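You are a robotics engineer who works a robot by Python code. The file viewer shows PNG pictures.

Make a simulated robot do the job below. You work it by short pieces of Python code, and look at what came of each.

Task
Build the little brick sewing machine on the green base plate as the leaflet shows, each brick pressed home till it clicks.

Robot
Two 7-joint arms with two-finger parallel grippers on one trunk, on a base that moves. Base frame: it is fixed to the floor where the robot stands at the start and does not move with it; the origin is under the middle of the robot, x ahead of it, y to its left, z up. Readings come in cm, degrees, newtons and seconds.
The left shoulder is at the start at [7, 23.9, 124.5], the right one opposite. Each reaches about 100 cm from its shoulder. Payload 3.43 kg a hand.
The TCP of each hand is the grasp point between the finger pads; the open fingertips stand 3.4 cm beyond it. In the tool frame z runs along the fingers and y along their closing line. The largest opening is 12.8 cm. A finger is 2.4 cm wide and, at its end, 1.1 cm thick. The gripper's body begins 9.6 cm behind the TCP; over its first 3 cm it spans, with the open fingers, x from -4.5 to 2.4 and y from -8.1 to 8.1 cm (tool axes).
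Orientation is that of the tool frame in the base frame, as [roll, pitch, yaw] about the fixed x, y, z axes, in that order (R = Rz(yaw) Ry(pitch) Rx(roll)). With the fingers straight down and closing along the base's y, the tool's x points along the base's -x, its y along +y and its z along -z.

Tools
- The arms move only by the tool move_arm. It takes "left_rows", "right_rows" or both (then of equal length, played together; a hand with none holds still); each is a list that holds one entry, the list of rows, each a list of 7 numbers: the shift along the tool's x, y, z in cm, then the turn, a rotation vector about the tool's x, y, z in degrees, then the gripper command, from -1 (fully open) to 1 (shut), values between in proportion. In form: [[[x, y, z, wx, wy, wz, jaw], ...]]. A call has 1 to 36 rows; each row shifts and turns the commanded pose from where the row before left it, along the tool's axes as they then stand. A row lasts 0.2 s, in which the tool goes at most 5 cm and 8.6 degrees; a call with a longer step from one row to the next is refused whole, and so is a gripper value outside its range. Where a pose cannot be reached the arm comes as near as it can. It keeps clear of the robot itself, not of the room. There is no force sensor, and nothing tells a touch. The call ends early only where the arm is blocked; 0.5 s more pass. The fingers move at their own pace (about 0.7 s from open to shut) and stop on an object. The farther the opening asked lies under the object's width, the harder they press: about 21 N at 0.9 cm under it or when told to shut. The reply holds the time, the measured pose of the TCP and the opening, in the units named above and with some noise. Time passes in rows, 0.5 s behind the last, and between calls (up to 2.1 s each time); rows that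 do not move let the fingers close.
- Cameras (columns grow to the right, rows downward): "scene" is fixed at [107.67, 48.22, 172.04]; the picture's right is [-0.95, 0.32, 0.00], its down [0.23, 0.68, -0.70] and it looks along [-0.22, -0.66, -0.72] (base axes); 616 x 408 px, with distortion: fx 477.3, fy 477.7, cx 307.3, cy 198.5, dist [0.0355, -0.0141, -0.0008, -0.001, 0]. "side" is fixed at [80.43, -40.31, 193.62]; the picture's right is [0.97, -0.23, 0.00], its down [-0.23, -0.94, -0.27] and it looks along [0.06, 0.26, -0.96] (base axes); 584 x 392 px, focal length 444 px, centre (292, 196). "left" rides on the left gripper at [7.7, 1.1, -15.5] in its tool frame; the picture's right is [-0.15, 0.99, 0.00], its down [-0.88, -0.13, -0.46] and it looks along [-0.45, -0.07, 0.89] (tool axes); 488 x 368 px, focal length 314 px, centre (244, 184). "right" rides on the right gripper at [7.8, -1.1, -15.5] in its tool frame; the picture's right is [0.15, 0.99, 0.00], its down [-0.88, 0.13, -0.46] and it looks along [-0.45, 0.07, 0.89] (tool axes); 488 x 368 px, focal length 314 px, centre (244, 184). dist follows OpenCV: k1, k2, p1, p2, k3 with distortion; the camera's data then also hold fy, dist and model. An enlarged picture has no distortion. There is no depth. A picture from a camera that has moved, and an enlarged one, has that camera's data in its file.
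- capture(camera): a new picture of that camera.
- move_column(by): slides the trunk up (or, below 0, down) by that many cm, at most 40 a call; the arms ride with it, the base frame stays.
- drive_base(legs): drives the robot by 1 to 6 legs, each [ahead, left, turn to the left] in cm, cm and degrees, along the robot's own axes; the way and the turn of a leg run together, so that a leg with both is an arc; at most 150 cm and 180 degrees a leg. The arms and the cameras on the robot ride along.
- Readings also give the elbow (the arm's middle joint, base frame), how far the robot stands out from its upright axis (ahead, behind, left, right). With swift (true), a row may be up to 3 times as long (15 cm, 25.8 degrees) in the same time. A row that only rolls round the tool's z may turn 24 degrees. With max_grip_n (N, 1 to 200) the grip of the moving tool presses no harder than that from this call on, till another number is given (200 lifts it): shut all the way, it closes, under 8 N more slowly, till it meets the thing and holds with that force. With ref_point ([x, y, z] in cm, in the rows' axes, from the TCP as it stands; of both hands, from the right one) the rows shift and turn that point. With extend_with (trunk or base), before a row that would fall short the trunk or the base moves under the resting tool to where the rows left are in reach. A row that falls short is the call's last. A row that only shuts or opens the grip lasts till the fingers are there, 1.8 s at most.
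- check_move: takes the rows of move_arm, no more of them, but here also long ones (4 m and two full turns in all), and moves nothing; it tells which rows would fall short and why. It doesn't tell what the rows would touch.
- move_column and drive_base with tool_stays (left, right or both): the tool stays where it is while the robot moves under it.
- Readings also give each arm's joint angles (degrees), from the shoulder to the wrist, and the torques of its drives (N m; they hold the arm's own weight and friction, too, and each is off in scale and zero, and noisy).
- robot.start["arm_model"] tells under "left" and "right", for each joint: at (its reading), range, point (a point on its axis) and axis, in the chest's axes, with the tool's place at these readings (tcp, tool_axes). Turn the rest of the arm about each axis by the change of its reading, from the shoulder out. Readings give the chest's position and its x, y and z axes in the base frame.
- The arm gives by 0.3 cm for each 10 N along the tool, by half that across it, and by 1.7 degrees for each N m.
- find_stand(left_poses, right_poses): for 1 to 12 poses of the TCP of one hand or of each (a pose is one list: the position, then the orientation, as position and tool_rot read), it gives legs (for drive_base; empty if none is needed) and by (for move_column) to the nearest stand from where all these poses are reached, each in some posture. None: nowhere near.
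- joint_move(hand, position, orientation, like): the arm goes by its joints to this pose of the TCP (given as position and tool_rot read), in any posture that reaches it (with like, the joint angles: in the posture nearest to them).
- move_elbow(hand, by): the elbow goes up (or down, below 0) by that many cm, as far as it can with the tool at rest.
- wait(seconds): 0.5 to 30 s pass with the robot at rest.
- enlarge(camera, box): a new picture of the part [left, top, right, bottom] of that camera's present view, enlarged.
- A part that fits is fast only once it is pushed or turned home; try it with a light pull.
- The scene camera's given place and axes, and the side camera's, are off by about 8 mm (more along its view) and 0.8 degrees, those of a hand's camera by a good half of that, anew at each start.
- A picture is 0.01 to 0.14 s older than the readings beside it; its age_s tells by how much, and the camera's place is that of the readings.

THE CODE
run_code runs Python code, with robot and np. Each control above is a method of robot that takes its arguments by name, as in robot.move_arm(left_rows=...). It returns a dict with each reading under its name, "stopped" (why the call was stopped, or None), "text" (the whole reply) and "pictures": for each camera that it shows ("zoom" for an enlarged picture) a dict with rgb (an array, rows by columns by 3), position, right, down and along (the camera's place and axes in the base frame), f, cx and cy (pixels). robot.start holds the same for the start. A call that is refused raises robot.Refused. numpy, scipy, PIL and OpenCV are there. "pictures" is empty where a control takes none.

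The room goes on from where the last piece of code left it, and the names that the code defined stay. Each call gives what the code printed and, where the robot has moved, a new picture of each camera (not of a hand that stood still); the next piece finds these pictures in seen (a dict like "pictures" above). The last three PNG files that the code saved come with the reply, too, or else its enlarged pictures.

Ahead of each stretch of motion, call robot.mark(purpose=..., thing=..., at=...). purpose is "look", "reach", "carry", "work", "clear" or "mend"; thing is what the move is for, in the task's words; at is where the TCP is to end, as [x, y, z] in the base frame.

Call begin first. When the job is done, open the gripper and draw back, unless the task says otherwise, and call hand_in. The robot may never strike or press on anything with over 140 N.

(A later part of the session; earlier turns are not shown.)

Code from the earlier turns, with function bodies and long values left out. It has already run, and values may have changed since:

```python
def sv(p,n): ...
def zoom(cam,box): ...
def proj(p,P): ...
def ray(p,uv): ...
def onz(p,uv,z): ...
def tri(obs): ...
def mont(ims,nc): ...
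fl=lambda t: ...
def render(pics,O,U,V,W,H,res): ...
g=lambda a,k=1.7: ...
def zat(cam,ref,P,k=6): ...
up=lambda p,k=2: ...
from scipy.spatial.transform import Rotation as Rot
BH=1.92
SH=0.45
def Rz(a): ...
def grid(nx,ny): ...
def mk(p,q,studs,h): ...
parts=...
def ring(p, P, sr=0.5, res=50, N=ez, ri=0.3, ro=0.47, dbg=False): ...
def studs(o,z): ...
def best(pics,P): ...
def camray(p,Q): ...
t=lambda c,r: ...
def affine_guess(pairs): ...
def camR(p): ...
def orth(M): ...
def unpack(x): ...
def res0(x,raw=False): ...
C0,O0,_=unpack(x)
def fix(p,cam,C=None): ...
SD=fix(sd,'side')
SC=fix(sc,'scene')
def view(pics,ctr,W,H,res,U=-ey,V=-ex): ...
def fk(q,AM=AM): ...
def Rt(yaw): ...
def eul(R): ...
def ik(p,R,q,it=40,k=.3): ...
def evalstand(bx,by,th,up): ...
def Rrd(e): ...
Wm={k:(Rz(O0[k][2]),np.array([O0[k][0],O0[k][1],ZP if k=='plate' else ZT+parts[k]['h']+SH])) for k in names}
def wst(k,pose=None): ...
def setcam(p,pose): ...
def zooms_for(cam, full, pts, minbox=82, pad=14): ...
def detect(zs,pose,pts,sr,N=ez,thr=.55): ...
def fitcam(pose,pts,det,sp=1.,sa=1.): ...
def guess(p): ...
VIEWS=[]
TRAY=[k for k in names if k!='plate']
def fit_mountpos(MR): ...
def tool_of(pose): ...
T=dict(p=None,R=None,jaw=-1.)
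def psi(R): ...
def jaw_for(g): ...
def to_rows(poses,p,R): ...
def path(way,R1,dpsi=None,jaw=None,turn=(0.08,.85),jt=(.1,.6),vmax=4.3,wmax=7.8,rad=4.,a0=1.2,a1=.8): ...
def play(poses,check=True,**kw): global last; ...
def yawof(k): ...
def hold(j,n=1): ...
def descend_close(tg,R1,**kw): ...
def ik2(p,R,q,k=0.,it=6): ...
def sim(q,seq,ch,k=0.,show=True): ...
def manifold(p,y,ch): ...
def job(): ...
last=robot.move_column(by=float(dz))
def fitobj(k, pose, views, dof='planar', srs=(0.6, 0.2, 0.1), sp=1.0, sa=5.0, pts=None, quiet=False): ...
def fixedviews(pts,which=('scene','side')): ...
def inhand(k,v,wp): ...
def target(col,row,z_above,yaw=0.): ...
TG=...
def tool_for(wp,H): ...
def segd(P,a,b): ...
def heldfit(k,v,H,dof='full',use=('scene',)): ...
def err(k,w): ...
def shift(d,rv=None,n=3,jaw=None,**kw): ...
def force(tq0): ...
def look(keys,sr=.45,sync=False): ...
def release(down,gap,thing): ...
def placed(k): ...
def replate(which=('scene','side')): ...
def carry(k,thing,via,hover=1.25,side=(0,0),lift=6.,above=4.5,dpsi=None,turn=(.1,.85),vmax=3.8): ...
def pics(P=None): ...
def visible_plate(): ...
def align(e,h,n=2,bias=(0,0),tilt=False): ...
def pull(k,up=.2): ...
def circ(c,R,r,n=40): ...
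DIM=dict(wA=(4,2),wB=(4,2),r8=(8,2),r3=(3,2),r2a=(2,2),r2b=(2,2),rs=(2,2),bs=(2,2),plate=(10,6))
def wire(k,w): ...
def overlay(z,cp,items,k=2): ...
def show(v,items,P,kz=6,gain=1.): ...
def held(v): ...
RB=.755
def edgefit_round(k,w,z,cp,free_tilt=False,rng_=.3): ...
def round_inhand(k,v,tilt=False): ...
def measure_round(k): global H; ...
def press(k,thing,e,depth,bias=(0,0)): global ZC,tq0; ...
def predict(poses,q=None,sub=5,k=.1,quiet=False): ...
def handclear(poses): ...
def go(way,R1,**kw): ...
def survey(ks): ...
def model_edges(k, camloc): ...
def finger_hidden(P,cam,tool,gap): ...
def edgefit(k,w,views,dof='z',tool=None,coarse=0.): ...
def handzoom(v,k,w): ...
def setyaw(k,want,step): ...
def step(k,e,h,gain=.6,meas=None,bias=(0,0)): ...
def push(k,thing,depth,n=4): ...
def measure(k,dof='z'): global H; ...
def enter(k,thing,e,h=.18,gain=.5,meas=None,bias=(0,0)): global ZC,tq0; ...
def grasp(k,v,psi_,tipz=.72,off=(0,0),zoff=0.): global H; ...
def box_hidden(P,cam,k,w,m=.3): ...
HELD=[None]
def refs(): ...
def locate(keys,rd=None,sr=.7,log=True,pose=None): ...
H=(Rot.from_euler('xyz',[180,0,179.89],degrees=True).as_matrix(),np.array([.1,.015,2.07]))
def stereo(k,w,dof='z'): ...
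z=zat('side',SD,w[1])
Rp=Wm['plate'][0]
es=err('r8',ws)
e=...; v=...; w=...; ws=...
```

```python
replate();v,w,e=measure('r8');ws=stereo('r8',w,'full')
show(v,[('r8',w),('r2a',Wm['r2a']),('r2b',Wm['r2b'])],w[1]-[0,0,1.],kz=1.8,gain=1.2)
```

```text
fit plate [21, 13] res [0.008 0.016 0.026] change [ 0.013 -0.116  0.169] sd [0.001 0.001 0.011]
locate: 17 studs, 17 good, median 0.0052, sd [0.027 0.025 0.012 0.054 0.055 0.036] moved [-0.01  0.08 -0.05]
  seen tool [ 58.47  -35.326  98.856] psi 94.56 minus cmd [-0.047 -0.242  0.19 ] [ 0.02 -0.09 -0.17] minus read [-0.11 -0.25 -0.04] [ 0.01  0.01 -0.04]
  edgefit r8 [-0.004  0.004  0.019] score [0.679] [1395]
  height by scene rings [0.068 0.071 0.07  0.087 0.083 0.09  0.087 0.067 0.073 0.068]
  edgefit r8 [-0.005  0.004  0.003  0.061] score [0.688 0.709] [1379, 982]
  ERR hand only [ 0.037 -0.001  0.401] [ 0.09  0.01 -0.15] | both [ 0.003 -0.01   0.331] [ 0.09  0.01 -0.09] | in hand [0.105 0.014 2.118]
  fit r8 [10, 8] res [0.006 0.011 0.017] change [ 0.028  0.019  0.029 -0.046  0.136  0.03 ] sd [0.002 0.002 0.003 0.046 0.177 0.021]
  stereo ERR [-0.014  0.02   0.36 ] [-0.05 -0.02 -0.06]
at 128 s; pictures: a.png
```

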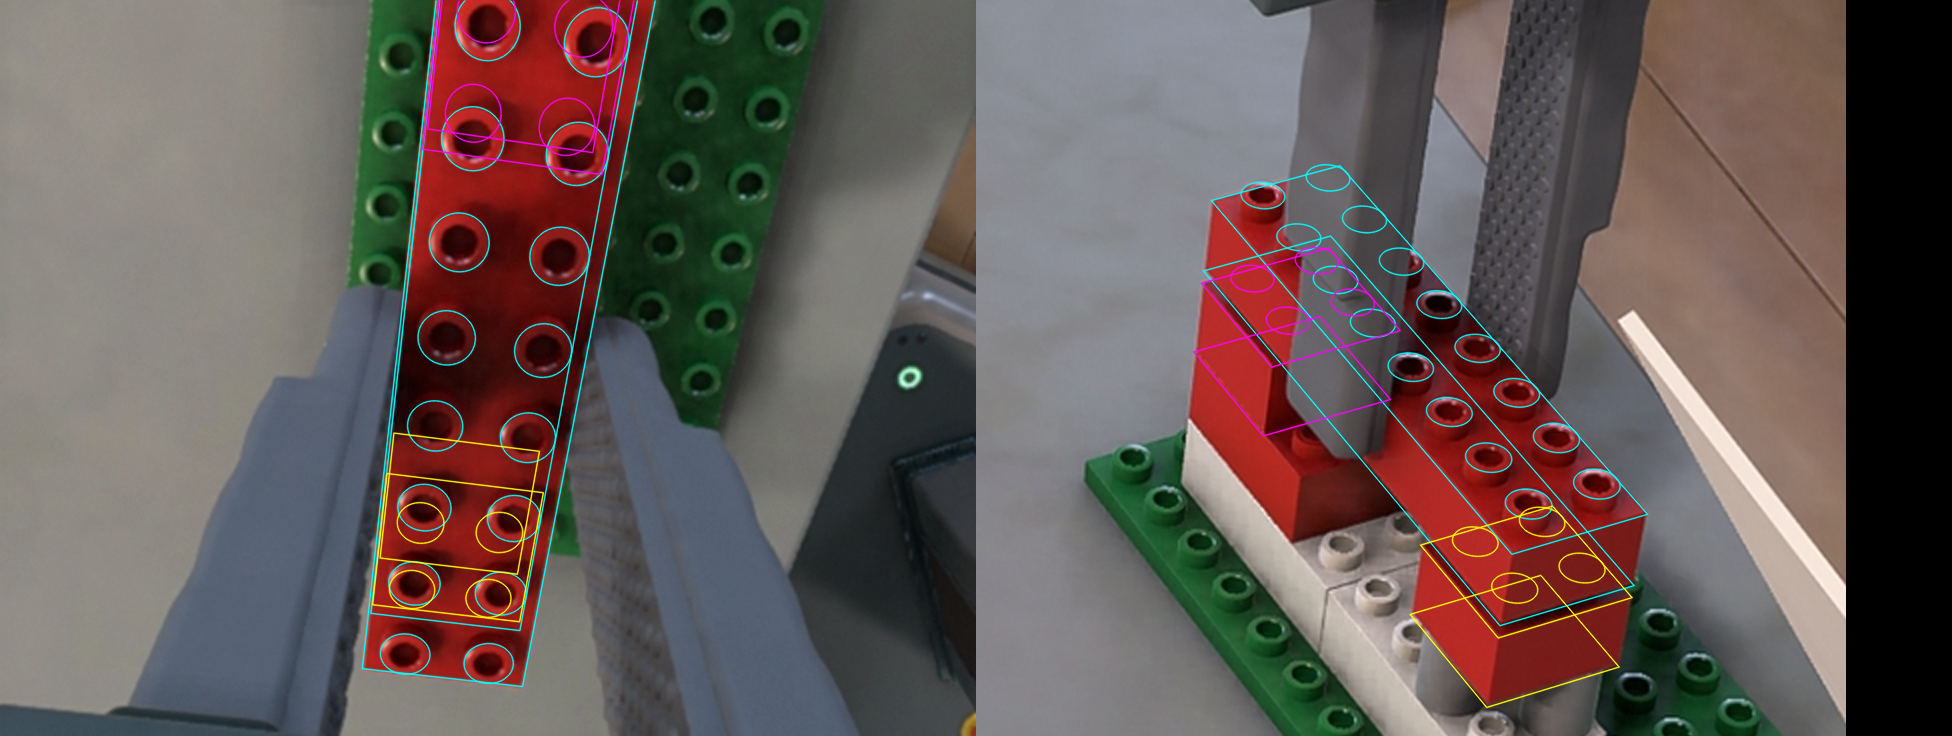

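```python
push('r8','red 2x8 brick',1.2,n=5);replate();v,w,e=measure('r8');ws=stereo('r8',w,'full')
show(v,[('r8',target(*TG['r8']))],w[1]-[0,0,1.],kz=1.8,gain=1.2)
sv(up(zat('scene',SC,w[1]-[0,0,3])),'b.png')
```

```text
t 129.1 rows 5 cmd [ 58.52 -35.08  97.32] 94.7 read [58.61, -35.08, 98.31] [-179.8, -0.1, -85.5] gap 3.1 elbow [42.93, -43.23, 150.79] q [22.3, 132.6, -78.5, 134.6, 93.1, -30.4, -56.1] chest 125.89
  force [  0.7   2.9 -29.6]
  fit plate [21, 13] res [0.009 0.015 0.023] change [0.001 0.002 0.   ] sd [0.001 0.001 0.011]
locate: 16 studs, 16 good, median 0.0051, sd [0.026 0.025 0.013 0.057 0.054 0.034] moved [-0.04  0.1   0.  ]
  seen tool [ 58.468 -35.303  98.315] psi 94.51 minus cmd [-0.049 -0.219  0.999] [-0.06 -0.19 -0.22] minus read [-0.14 -0.22  0.  ] [0.03 0.01 0.01]
  edgefit r8 [-0.009  0.068  0.01 ] score [0.66] [1395]
  height by scene rings [-0.209 -0.209 -0.205 -0.197 -0.199 -0.193 -0.186 -0.213 -0.2   -0.217]
  edgefit r8 [-0.003 -0.001  0.001  0.04 ] score [0.692 0.66 ] [1395, 996]
  ERR hand only [-0.084 -0.01  -0.211] [ 0.19 -0.07 -0.13] | both [ 0.001 -0.    -0.008] [ 0.19 -0.07 -0.09] | in hand [0.122 0.008 1.914]
  fit r8 [10, 8] res [0.006 0.011 0.017] change [ 0.022  0.018  0.023 -0.043  0.288  0.065] sd [0.002 0.002 0.003 0.046 0.177 0.021]
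  stereo ERR [-0.015  0.023  0.015] [-0.1  -0.09 -0.02]
at 129 s; pictures: scene, right, side, a.png, b.png
```

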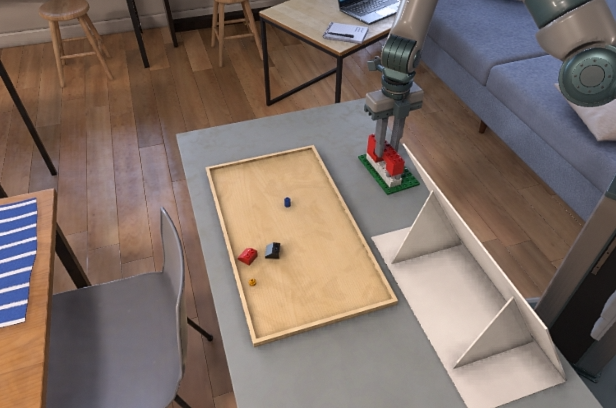

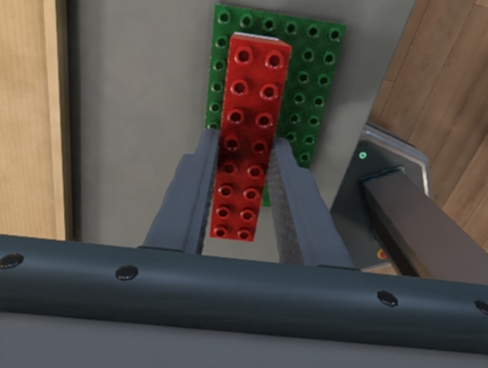

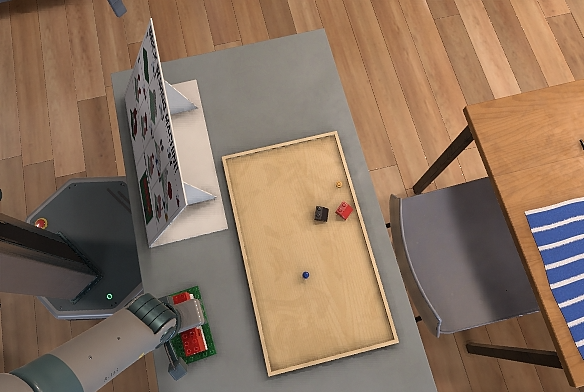

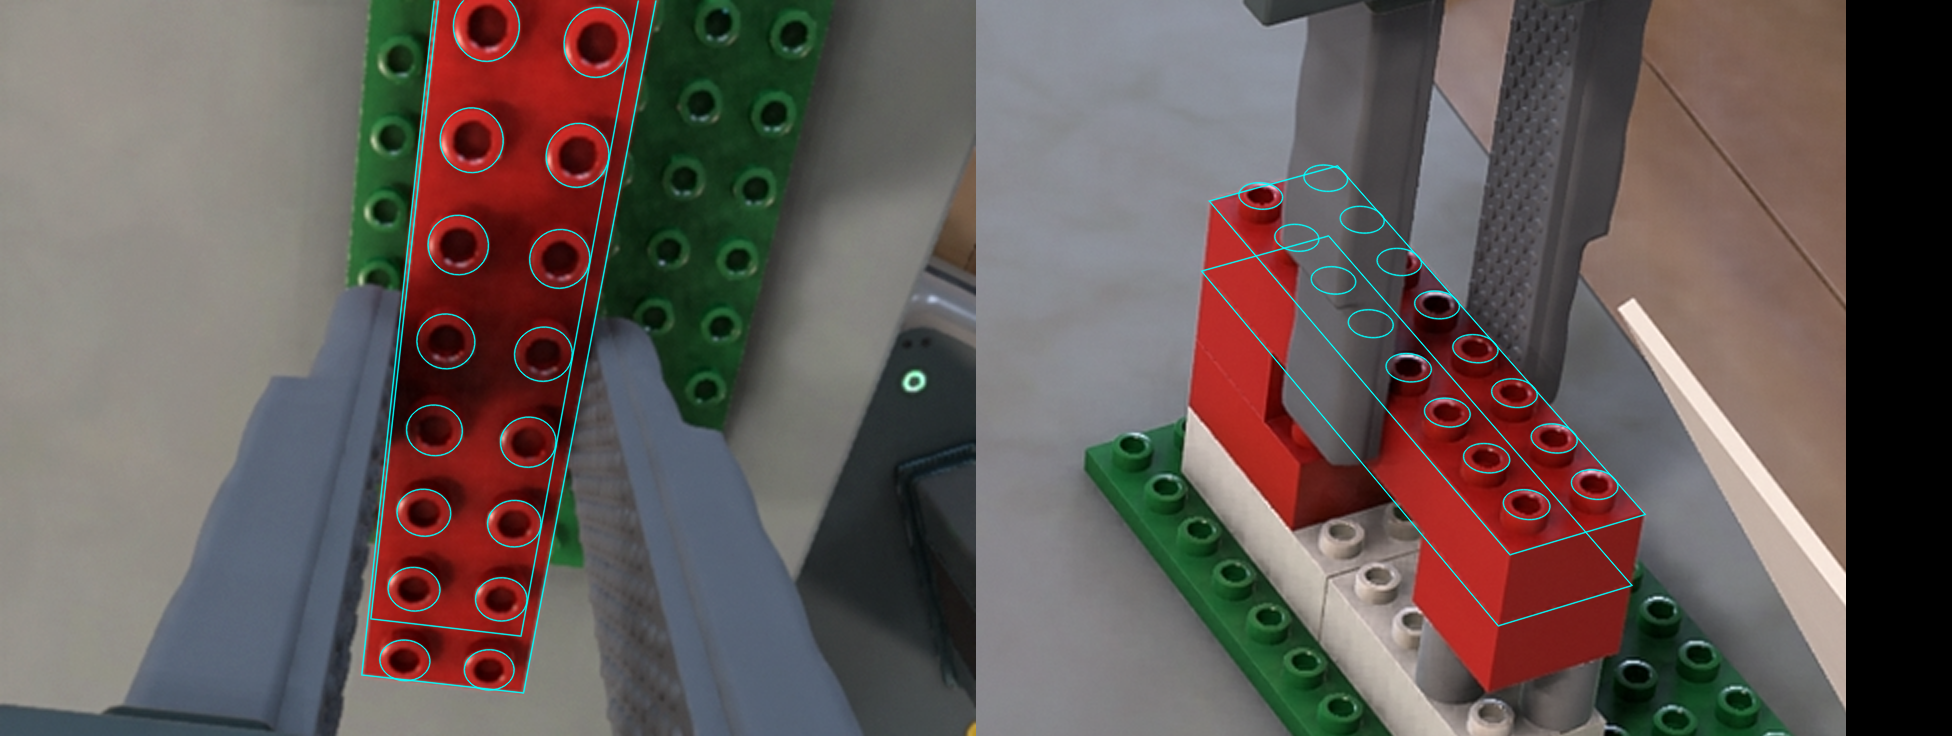

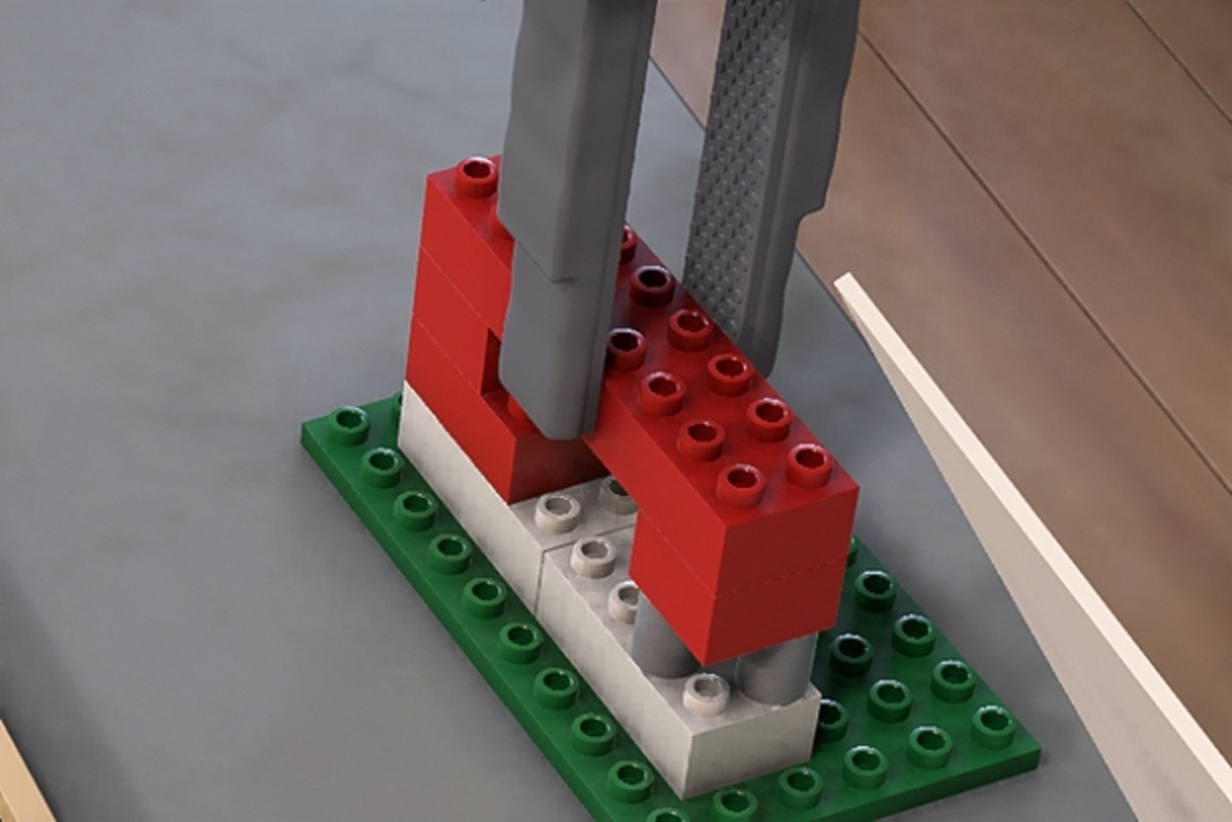

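```python
ZC=v['tool'][0][2]
lift=pull('r8',.2)
if lift>.08:
    release(.2,4.8,'red 2x8 brick');placed('r8');HELD[0]=None
    c=Wm['blue'][1];ps_=yawof('plate')+180
    robot.mark(purpose='reach',thing='blue round brick',at=[c[0],c[1],92.9])
    go([T['p']+[0,0,4.5],[c[0]-1,c[1],102.5],np.array([c[0]+.1,c[1],96.1])],Rt(ps_),rad=[2,4],jaw=jaw_for(3.4),jt=(.2,.7))
    v=look(TRAY);replate();survey(['r8'])
pics()
```

```text
t 130.0 rows 3 cmd [ 58.52 -35.08  98.51] 94.7 read [58.61, -35.11, 98.35] [180.0, 0.1, -85.4] gap 3.06 elbow [42.49, -43.23, 150.82] q [22.5, 133.1, -78.5, 135.0, 93.6, -30.4, -56.6] chest 125.82
  fit plate [21, 13] res [0.006 0.012 0.024] change [-0.006  0.004  0.038  0.034  0.228  0.059] sd [0.001 0.002 0.003 0.029 0.032 0.013]
  PULL: plate under the part rose by 0.032 force [-1.   0.1  3.6]
at 130 s; pictures: scene, side, a.png
```

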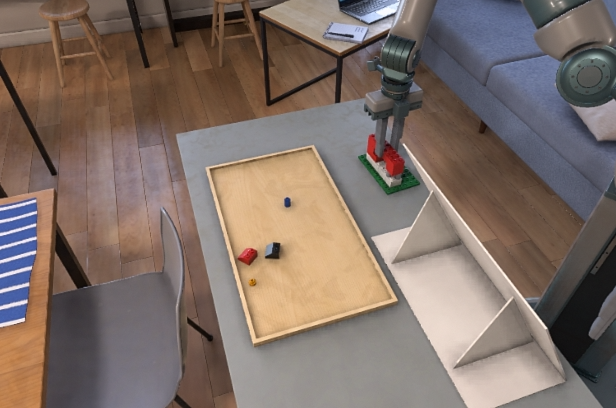

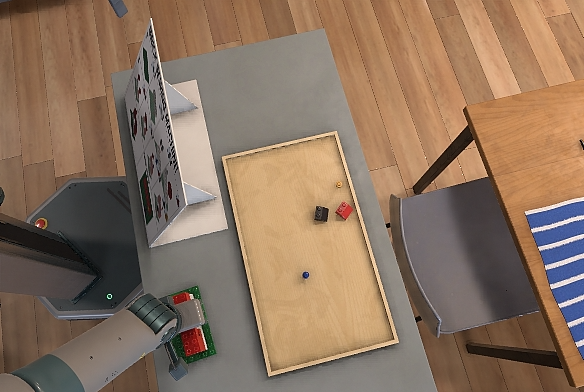

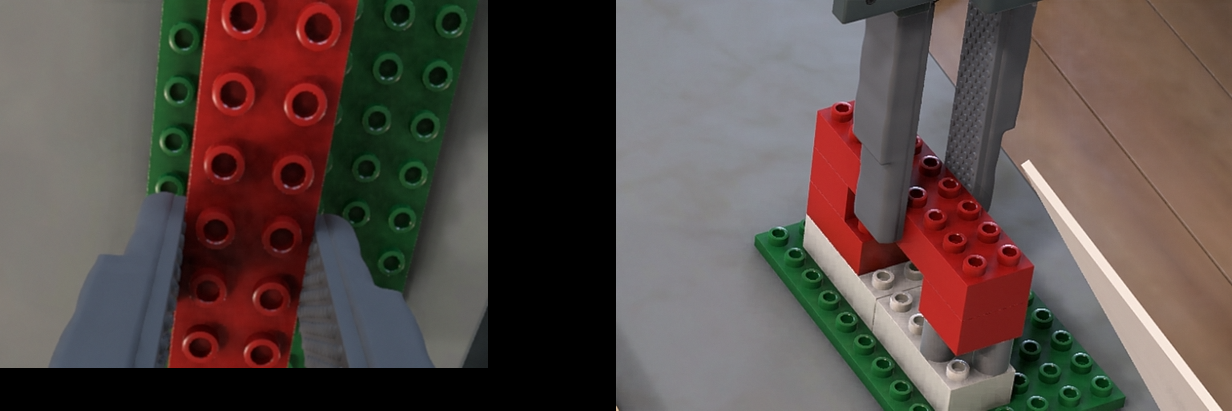

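```python
play(shift([0,0,.15],n=1))
S=visible_plate();R,o=Wm['plate'];pl=fitobj('plate',Wm['plate'],fixedviews(S),'full',srs=(.45,.2,.1),pts=(S-o)@R);ws=stereo('r8',target(*TG['r8']),'full')
lift=(pl[1]-o)[2];print('plate rose',lift)
if lift>.08:
    release(.25,4.8,'red 2x8 brick');placed('r8');HELD[0]=None
    c=Wm['blue'][1];ps_=yawof('plate')+180
    robot.mark(purpose='reach',thing='blue round brick',at=[c[0],c[1],92.9])
    go([T['p']+[0,0,4.5],[c[0]-1,c[1],102.5],np.array([c[0]+.1,c[1],96.1])],Rt(ps_),rad=[2,4],jaw=jaw_for(3.4),jt=(.2,.7))
    v=look(TRAY);replate();survey(['r8'])
pics()
```

```text
t 130.4 rows 1 cmd [ 58.52 -35.08  98.66] 94.7 read [58.48, -34.91, 98.58] [-180.0, 0.2, -85.5] gap 3.06 elbow [42.37, -43.14, 151.26] q [22.6, 133.3, -78.5, 135.0, 94.3, -30.6, -57.2] chest 125.86
  fit plate [21, 13] res [0.006 0.01  0.012] change [-0.08   0.066  0.218  0.17   0.314 -0.013] sd [0.001 0.001 0.003 0.03  0.031 0.012]
  fit r8 [10, 8] res [0.006 0.009 0.018] change [-0.045  0.036  0.219  0.245  0.287 -0.039] sd [0.002 0.002 0.003 0.046 0.173 0.021]
  stereo ERR [-0.04  -0.042  0.219] [-0.27  0.27 -0.04]
plate rose 0.21755953820063212
t 131.1 rows 2 cmd [ 58.52 -35.08  98.41] 94.7 read [58.75, -35.05, 98.39] [179.9, 0.3, -85.4] gap 4.76 elbow [42.58, -43.27, 150.85] q [22.5, 132.9, -78.5, 134.8, 94.2, -30.6, -57.0] chest 125.86
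predict: rows 13 err 0.0 max step 8 clear arm/hand [16.7 10.6] q end [ -1. 103. -25.  92. 103. -64. -65.] elbow [ 58. -43. 134.] margin [ 65.  11.  69.   9.  52.  51. 106.]
  hand clearance 10.5
t 135.0 rows 13 cmd [ 86.13 -31.11  96.1 ] 94.8 read [86.21, -31.01, 96.03] [179.8, 0.0, -85.3] gap 3.4 elbow [57.96, -43.17, 134.94] q [-2.9, 104.3, -25.4, 92.7, 104.7, -61.9, -65.3] chest 125.99
locate: 1 studs, 1 good, median 0.0000, sd [0.047 0.171 0.469 0.06  0.06  0.06 ] moved [0.   0.05 0.02]
  seen tool [ 86.113 -31.291  96.047] psi 94.7 minus cmd [-0.021 -0.185 -0.053] [-0.02  0.2  -0.05] minus read [-0.1  -0.28  0.02] [ 0. -0. -0.]
  fit plate [21, 15] res [0.008 0.017 0.022] change [ 0.048  0.058 -0.363] sd [0.001 0.001 0.013]
  survey r8 [16, 8] [-0.009  0.018  0.021] [ 0.    0.   -0.06]
at 135 s; pictures: scene, right, side, a.png
```

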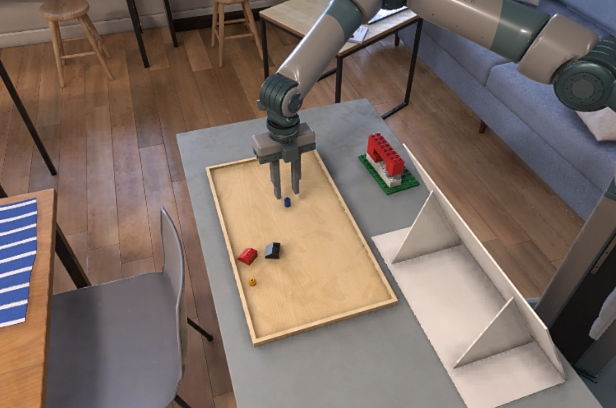

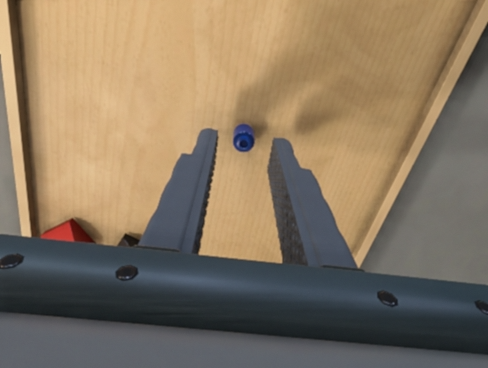

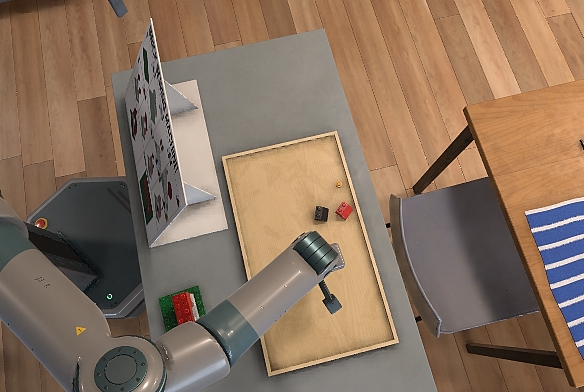

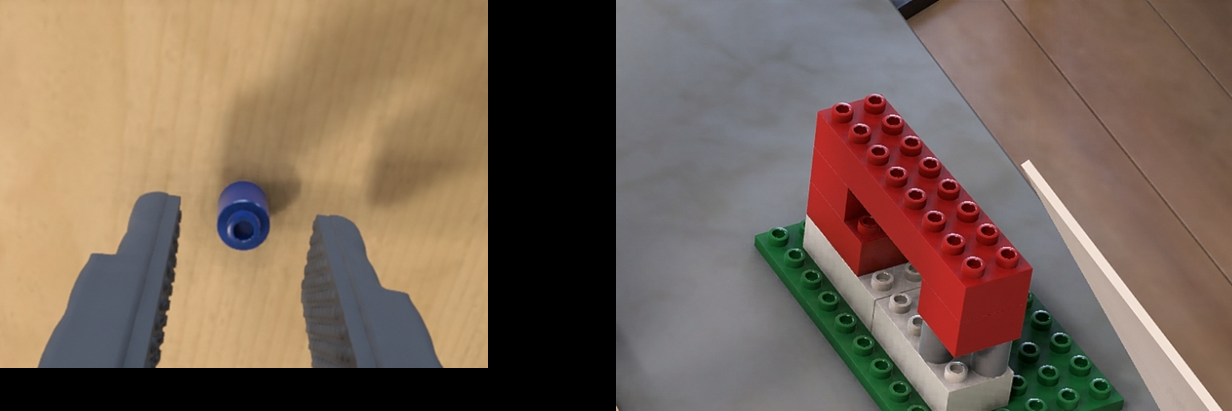

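```python
_me=model_edges
def model_edges(k,camloc):
    if k in DIM: return _me(k,camloc)
    h=parts[k]['h'];az=np.degrees(np.arctan2(camloc[1],camloc[0]));L=[];Tn=[]
    for d,r,a_ in[(0,.47,np.linspace(0,360,50,endpoint=False)),(0,.305,np.linspace(0,360,30,endpoint=False)),(SH,RB,np.linspace(-130,130,60)),(SH+h,RB,np.linspace(-85,85,50))]:
        a_=np.radians(a_+az);L.append(np.c_[r*np.cos(a_),r*np.sin(a_),-d+0*a_]);Tn.append(np.c_[-np.sin(a_),np.cos(a_),0*a_])
    for sg in(-90,90):
        a_=np.radians(az+sg);zz=np.linspace(-SH-.1,-SH-h+.1,int(h*10));L.append(np.c_[RB*np.cos(a_)+0*zz,RB*np.sin(a_)+0*zz,zz]);Tn.append(np.tile([0,0,1.],(len(zz),1)))
    return np.vstack(L),np.vstack(Tn)
def measure_round(k):
    global H
    v=look(refs());H=round_inhand(k,v);w1=held(v);e1=err(k,w1)
    sz=(zat('scene',SC,w1[1]-[0,0,1]),C0['scene']);d=w1[1]-v['pose'][0];d/=-d[2];w=w1
    det=detect([sz[0]],C0['scene'],wst(k,w1),.4)
    if det and not finger_hidden(wst(k,w1),C0['scene'][0],v['tool'],last['right_finger_gap']+.1)[0]:
        r_=C0['scene'][1]@np.r_[det[0][1],1];t_=np.linalg.lstsq(np.c_[d,-r_],C0['scene'][0]-w1[1],rcond=None)[0][0];print('  height by scene ring',round(t_,3))
        if abs(t_)<.3: w=(w1[0],w1[1]+d*t_)
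    p,R=v['tool'];H=(R.T@w[0],R.T@(w[1]-p));e=err(k,w);e=(e[0],e[1]*[1,1,0])
    print('  ERR hand only',e1[0],'| both',*e,'in hand',H[1].round(3));return v,w,e
v=grasp('blue',v,ps_);HELD[0]='blue'
assert abs(last['right_finger_gap']-1.46)<.12
TG['blue']=(7,2,5*BH,-30)
BIAS=np.array([-.06,-.17,-.03])
carry('blue','blue round brick',[],hover=1.0,lift=11,above=3.)
v,w,e=measure_round('blue')
show(v,[('blue',w),('r8',Wm['r8'])],w[1]-[0,0,1.5],kz=4,gain=1.3)
```

```text
t 136.7 rows 5 cmd [ 86.05 -30.92  92.96] 94.8 read [86.0, -30.8, 92.8] [179.7, 0.0, -85.3] gap 1.43 elbow [58.64, -42.98, 132.23] q [-5.3, 100.9, -23.6, 92.2, 101.1, -61.2, -63.9] chest 125.99
  no other parts in view
  edgefit blue [-0.017  0.003] score 0.704
  edgefit blue [-0.003 -0.008 -0.419] score 0.707
  in hand [-0.017  0.014  2.1  ] [-179.7    0.     0. ]
predict: rows 15 err 0.0 max step 9 clear arm/hand [18.4 10.1] q end [ 27. 138. -82. 130. 107. -34. -44.] elbow [ 39. -43. 152.] margin [ 61.   8.  65.  14.  49.  50. 107.]
  hand clearance 12.4
t 140.9 rows 15 cmd [ 58.11 -39.28 101.46] 64.4 read [58.26, -39.27, 101.17] [179.7, -0.1, -115.6] gap 1.43 elbow [39.05, -42.84, 152.78] q [25.7, 137.8, -81.8, 130.1, 107.6, -32.9, -44.7] chest 125.82
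locate: 28 studs, 27 good, median 0.0068, sd [0.014 0.014 0.009 0.032 0.027 0.018] moved [-0.05  0.    0.1 ]
  seen tool [ 58.121 -39.602 101.272] psi 64.31 minus cmd [ 0.011 -0.318 -0.186] [ 0.04  0.3  -0.08] minus read [-0.14 -0.33  0.1 ] [-0.   -0.01 -0.09]
  edgefit blue [0.006 0.   ] score 0.638
  edgefit blue [-0.001 -0.    -0.3  ] score 0.64
  height by scene ring -0.05
  ERR hand only [0.162 0.056 0.844] | both [0.182 0.049 0.894] [-0.04 -0.09 -0.  ] in hand [0.01 0.01 2.05]
at 141 s; pictures: scene, right, side, a.png
```

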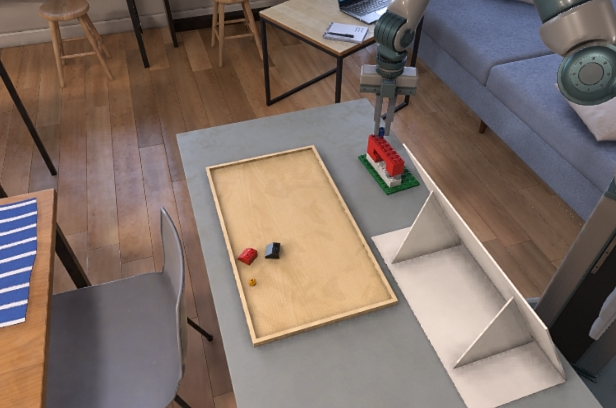

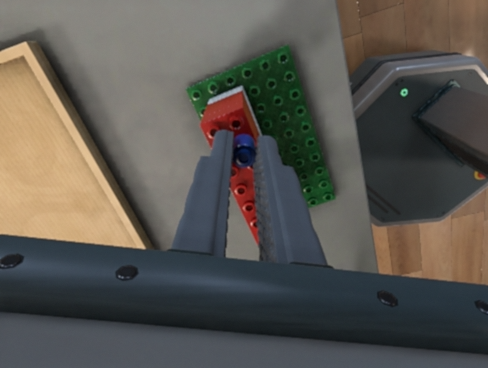

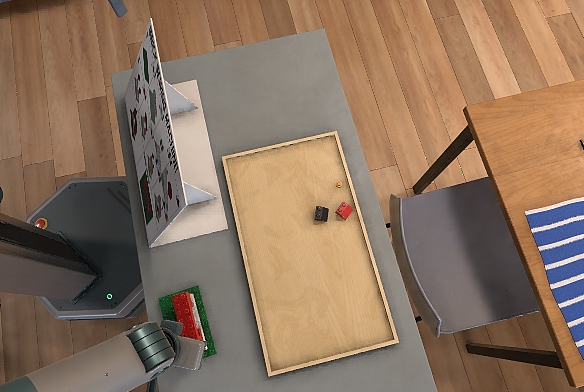

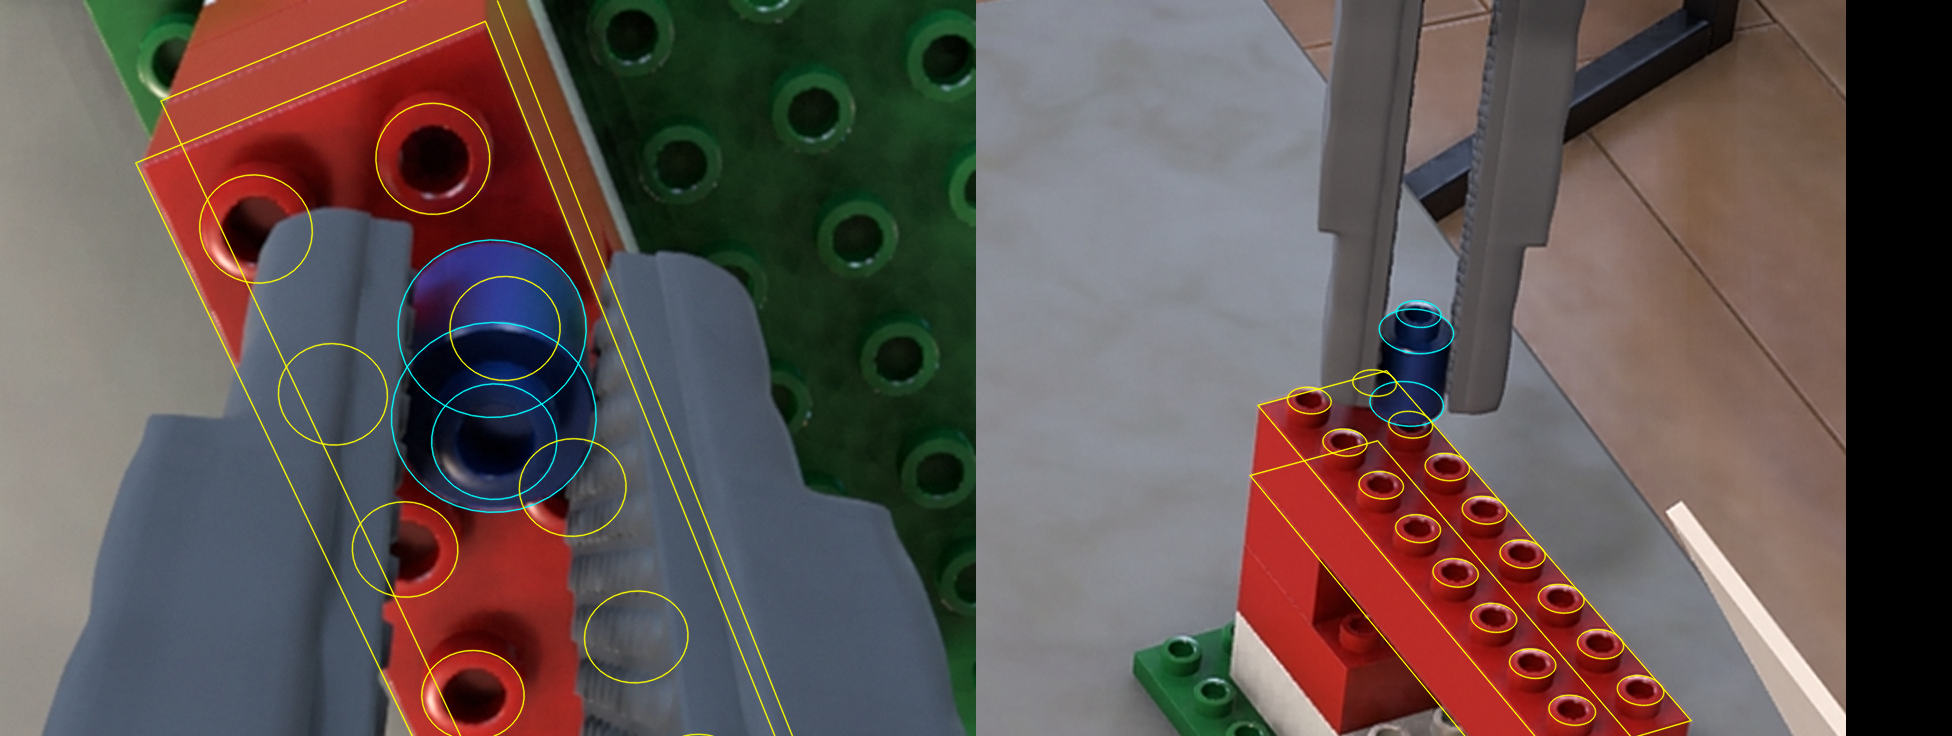

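```python
v,w,e=step('blue',e,.56,gain=.9,meas=measure_round)
if np.abs(e[0][:2]).max()<.06:
    v,w,e=enter('blue','blue round brick',e,meas=measure_round)
    if e[0][2]<.385 and np.abs(e[0][:2]).max()<.07:
        push('blue','blue round brick',.6,n=3);replate();v,w,e=measure_round('blue')
show(v,[('blue',target(*TG['blue'])),('r8',Wm['r8'])],w[1]-[0,0,1.5],kz=4,gain=1.3)
```

```text
step [-0.057  0.16  -0.334]
t 141.6 rows 2 cmd [ 58.05 -39.12 101.12] 64.4 read [58.14, -39.12, 101.17] [179.7, -0.1, -115.6] gap 1.43 elbow [39.17, -42.5, 152.66] q [25.2, 137.6, -81.8, 130.6, 106.8, -32.2, -43.8] chest 125.82
locate: 28 studs, 27 good, median 0.0062, sd [0.012 0.012 0.007 0.027 0.024 0.017] moved [-0.06  0.06 -0.14]
  seen tool [ 57.991 -39.374 101.041] psi 64.37 minus cmd [-0.062 -0.25  -0.082] [ 0.09  0.29 -0.02] minus read [-0.15 -0.25 -0.13] [ 0.05 -0.02 -0.03]
  edgefit blue [-0.004 -0.001] score 0.637
  edgefit blue [-0.002  0.    -0.294] score 0.639
  height by scene ring -0.011
  ERR hand only [-0.062 -0.062  0.663] | both [-0.057 -0.063  0.674] [-0.02 -0.04 -0.  ] in hand [0.011 0.011 2.039]
at 142 s; pictures: scene, side, a.png
```

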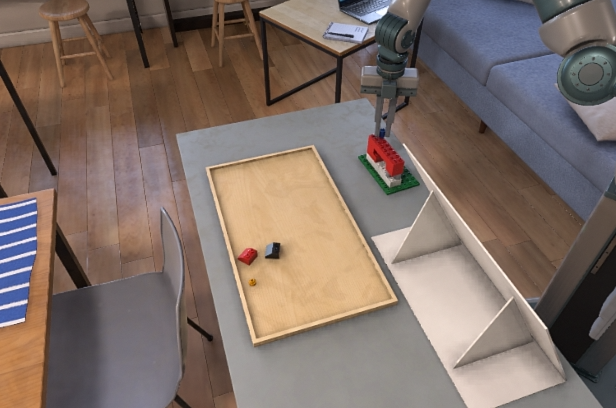

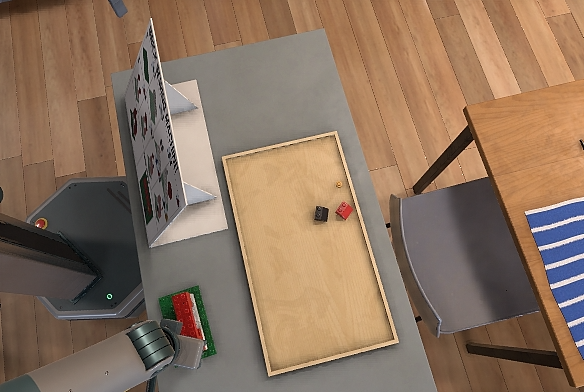

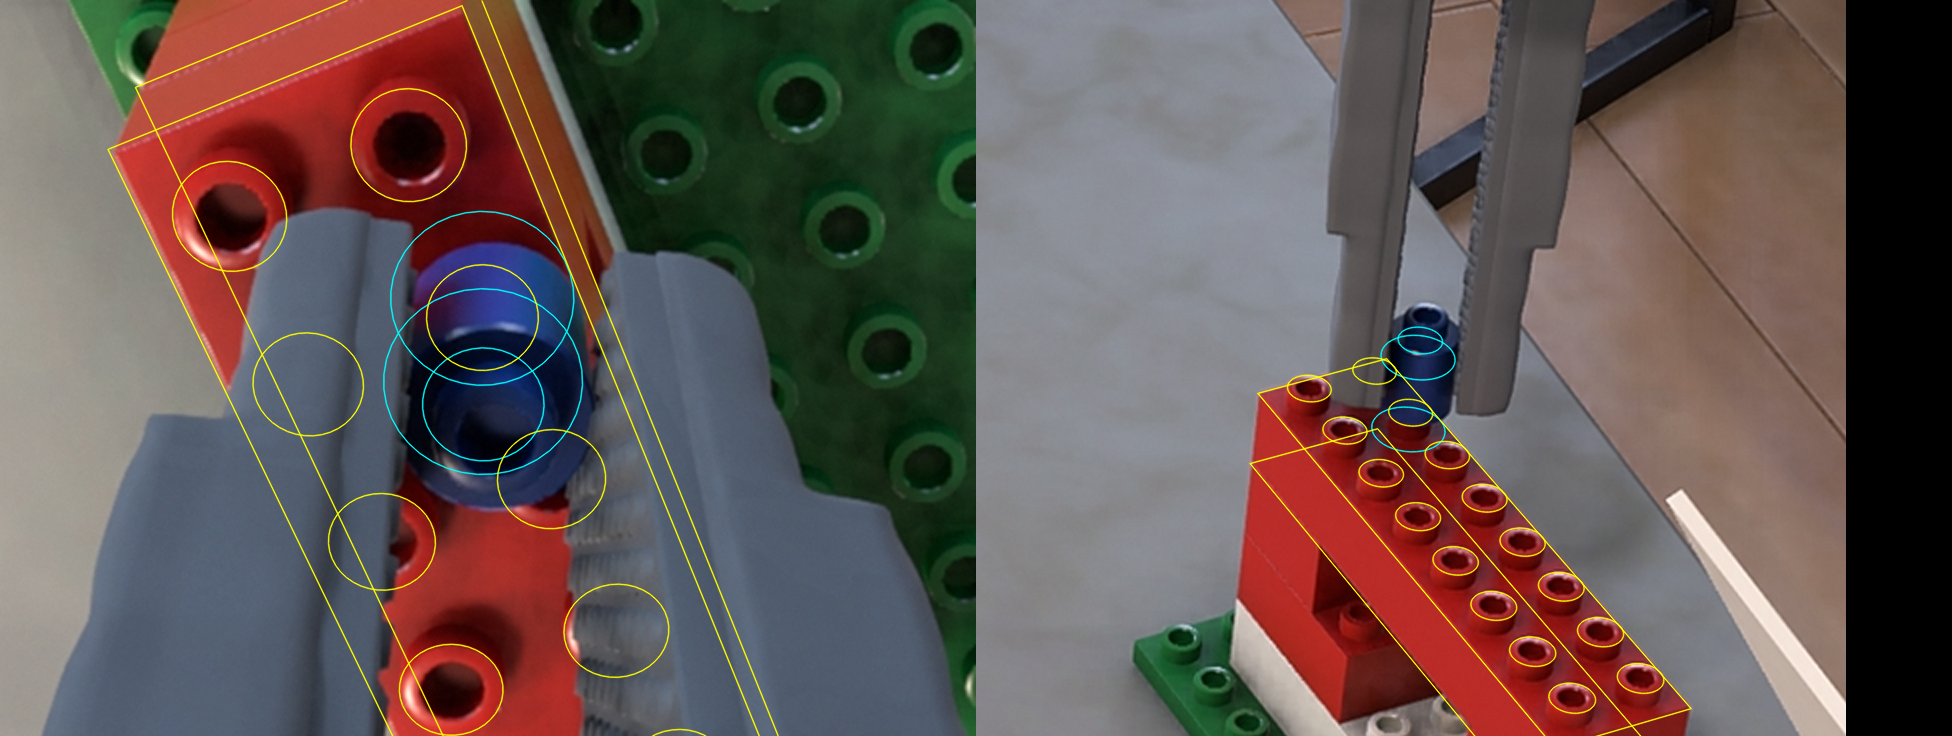

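```python
v,w,e=step('blue',e,.53,gain=.55,meas=measure_round)
if np.abs(e[0][:2]).max()<.055:
    v,w,e=enter('blue','blue round brick',e,meas=measure_round)
    if e[0][2]<.385 and np.abs(e[0][:2]).max()<.07:
        push('blue','blue round brick',.6,n=3);replate();v,w,e=measure_round('blue')
show(v,[('blue',target(*TG['blue'])),('r8',Wm['r8'])],w[1]-[0,0,1.5],kz=4,gain=1.3)
```

```text
step [ 0.037 -0.029 -0.144]
t 142.2 rows 2 cmd [ 58.09 -39.15 100.98] 64.4 read [58.11, -39.02, 100.92] [179.7, -0.1, -115.6] gap 1.43 elbow [39.31, -42.64, 152.79] q [25.1, 137.4, -81.8, 130.6, 106.6, -32.0, -43.5] chest 125.82
locate: 28 studs, 27 good, median 0.0060, sd [0.011 0.012 0.007 0.027 0.023 0.017] moved [ 0.  0. -0.]
  seen tool [ 58.019 -39.335 100.922] psi 64.36 minus cmd [-0.071 -0.182 -0.058] [ 0.09  0.3  -0.03] minus read [-0.09 -0.32  0.  ] [ 0.05 -0.02 -0.04]
  edgefit blue [0.001 0.   ] score 0.644
  edgefit blue [-0.003 -0.003 -0.29 ] score 0.646
  height by scene ring 0.002
  ERR hand only [-0.092 -0.033  0.555] | both [-0.093 -0.033  0.553] [-0.03 -0.04 -0.  ] in hand [0.011 0.011 2.041]
at 142 s; pictures: scene, side, a.png
```

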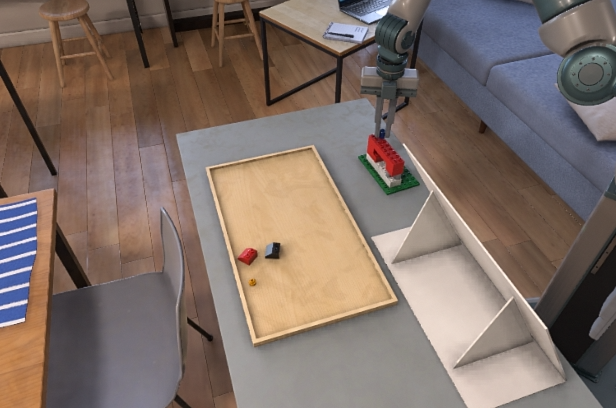

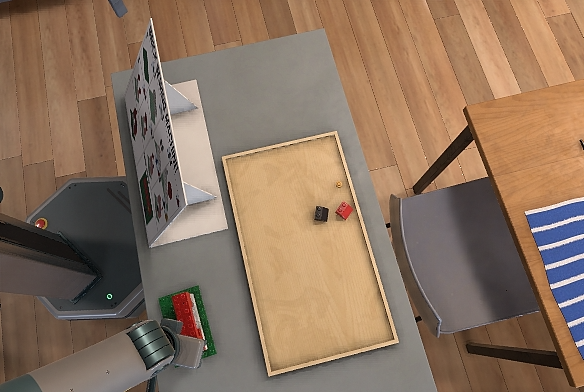

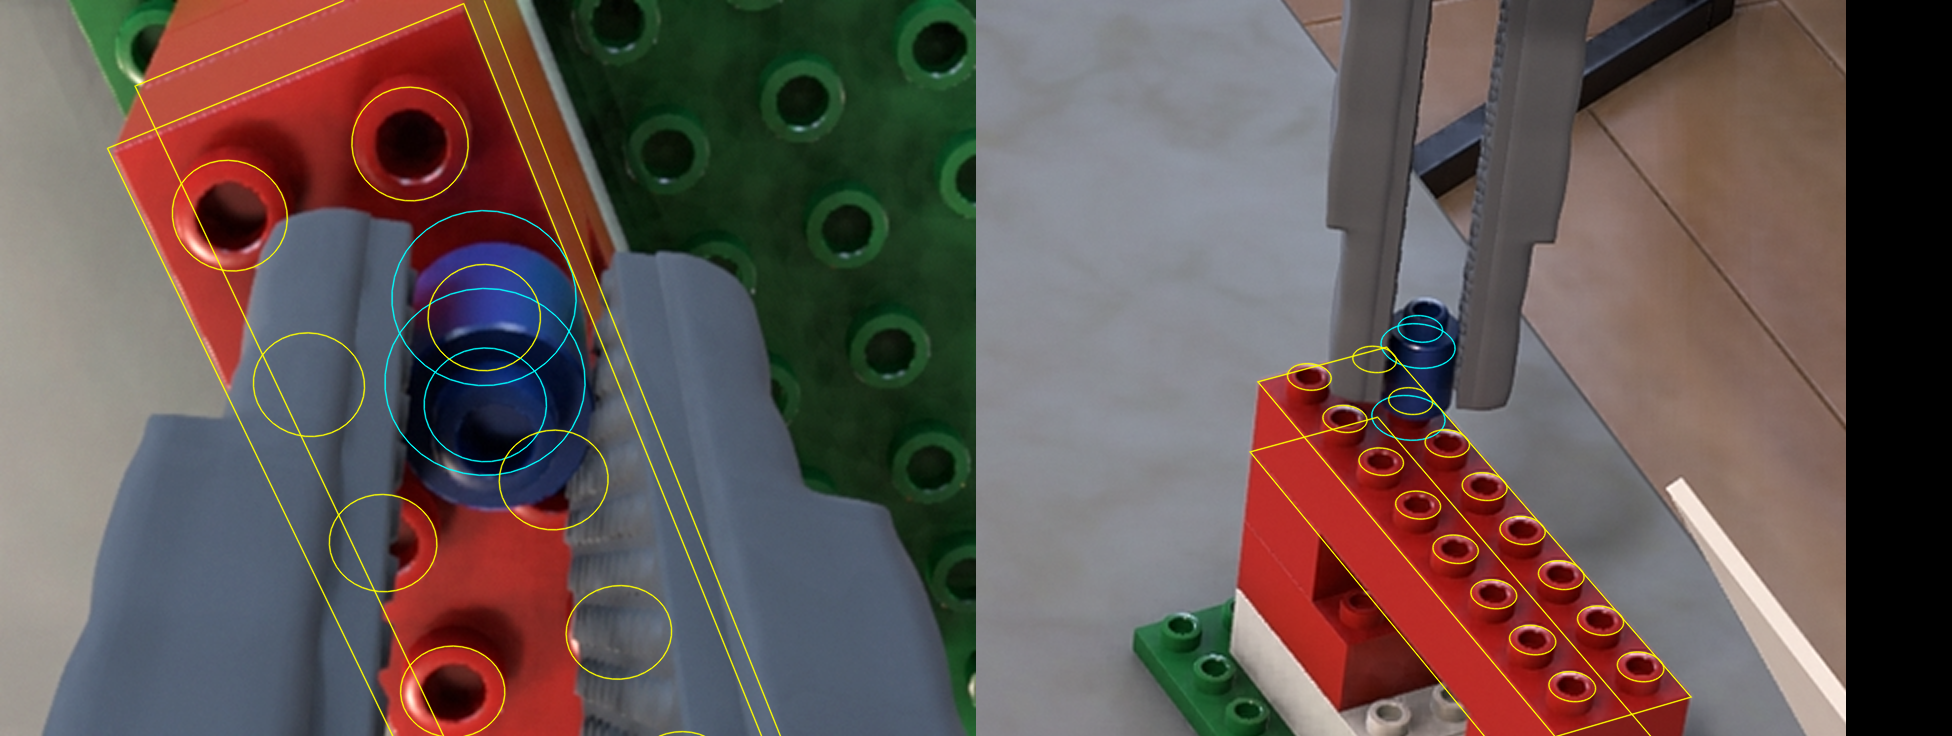

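```python
v,w,e=step('blue',e,.51,gain=.7,meas=measure_round)
if np.abs(e[0][:2]).max()<.055:
    v,w,e=enter('blue','blue round brick',e,meas=measure_round)
    if e[0][2]<.385 and np.abs(e[0][:2]).max()<.07:
        push('blue','blue round brick',.6,n=3);replate();v,w,e=measure_round('blue')
show(v,[('blue',target(*TG['blue'])),('r8',Wm['r8'])],w[1]-[0,0,1.5],kz=4,gain=1.3)
```

```text
step [ 0.028 -0.063 -0.043]
t 142.8 rows 2 cmd [ 58.12 -39.22 100.94] 64.4 read [58.15, -39.03, 100.91] [179.7, -0.1, -115.6] gap 1.43 elbow [39.34, -42.45, 152.97] q [25.1, 137.4, -81.8, 130.5, 106.6, -32.1, -43.5] chest 125.82
locate: 27 studs, 27 good, median 0.0058, sd [0.012 0.012 0.008 0.027 0.024 0.017] moved [ 0.01  0.01 -0.01]
  seen tool [ 58.071 -39.339 100.906] psi 64.35 minus cmd [-0.047 -0.123 -0.03 ] [ 0.07  0.3  -0.04] minus read [-0.08 -0.31 -0.  ] [ 0.03 -0.02 -0.05]
  edgefit blue [-0.     0.002] score 0.639
  edgefit blue [-0.001  0.001 -0.261] score 0.64
  height by scene ring -0.004
  ERR hand only [-0.085  0.02   0.537] | both [-0.083  0.02   0.541] [-0.03 -0.06 -0.  ] in hand [0.012 0.008 2.038]
at 143 s; pictures: scene, side, a.png
```

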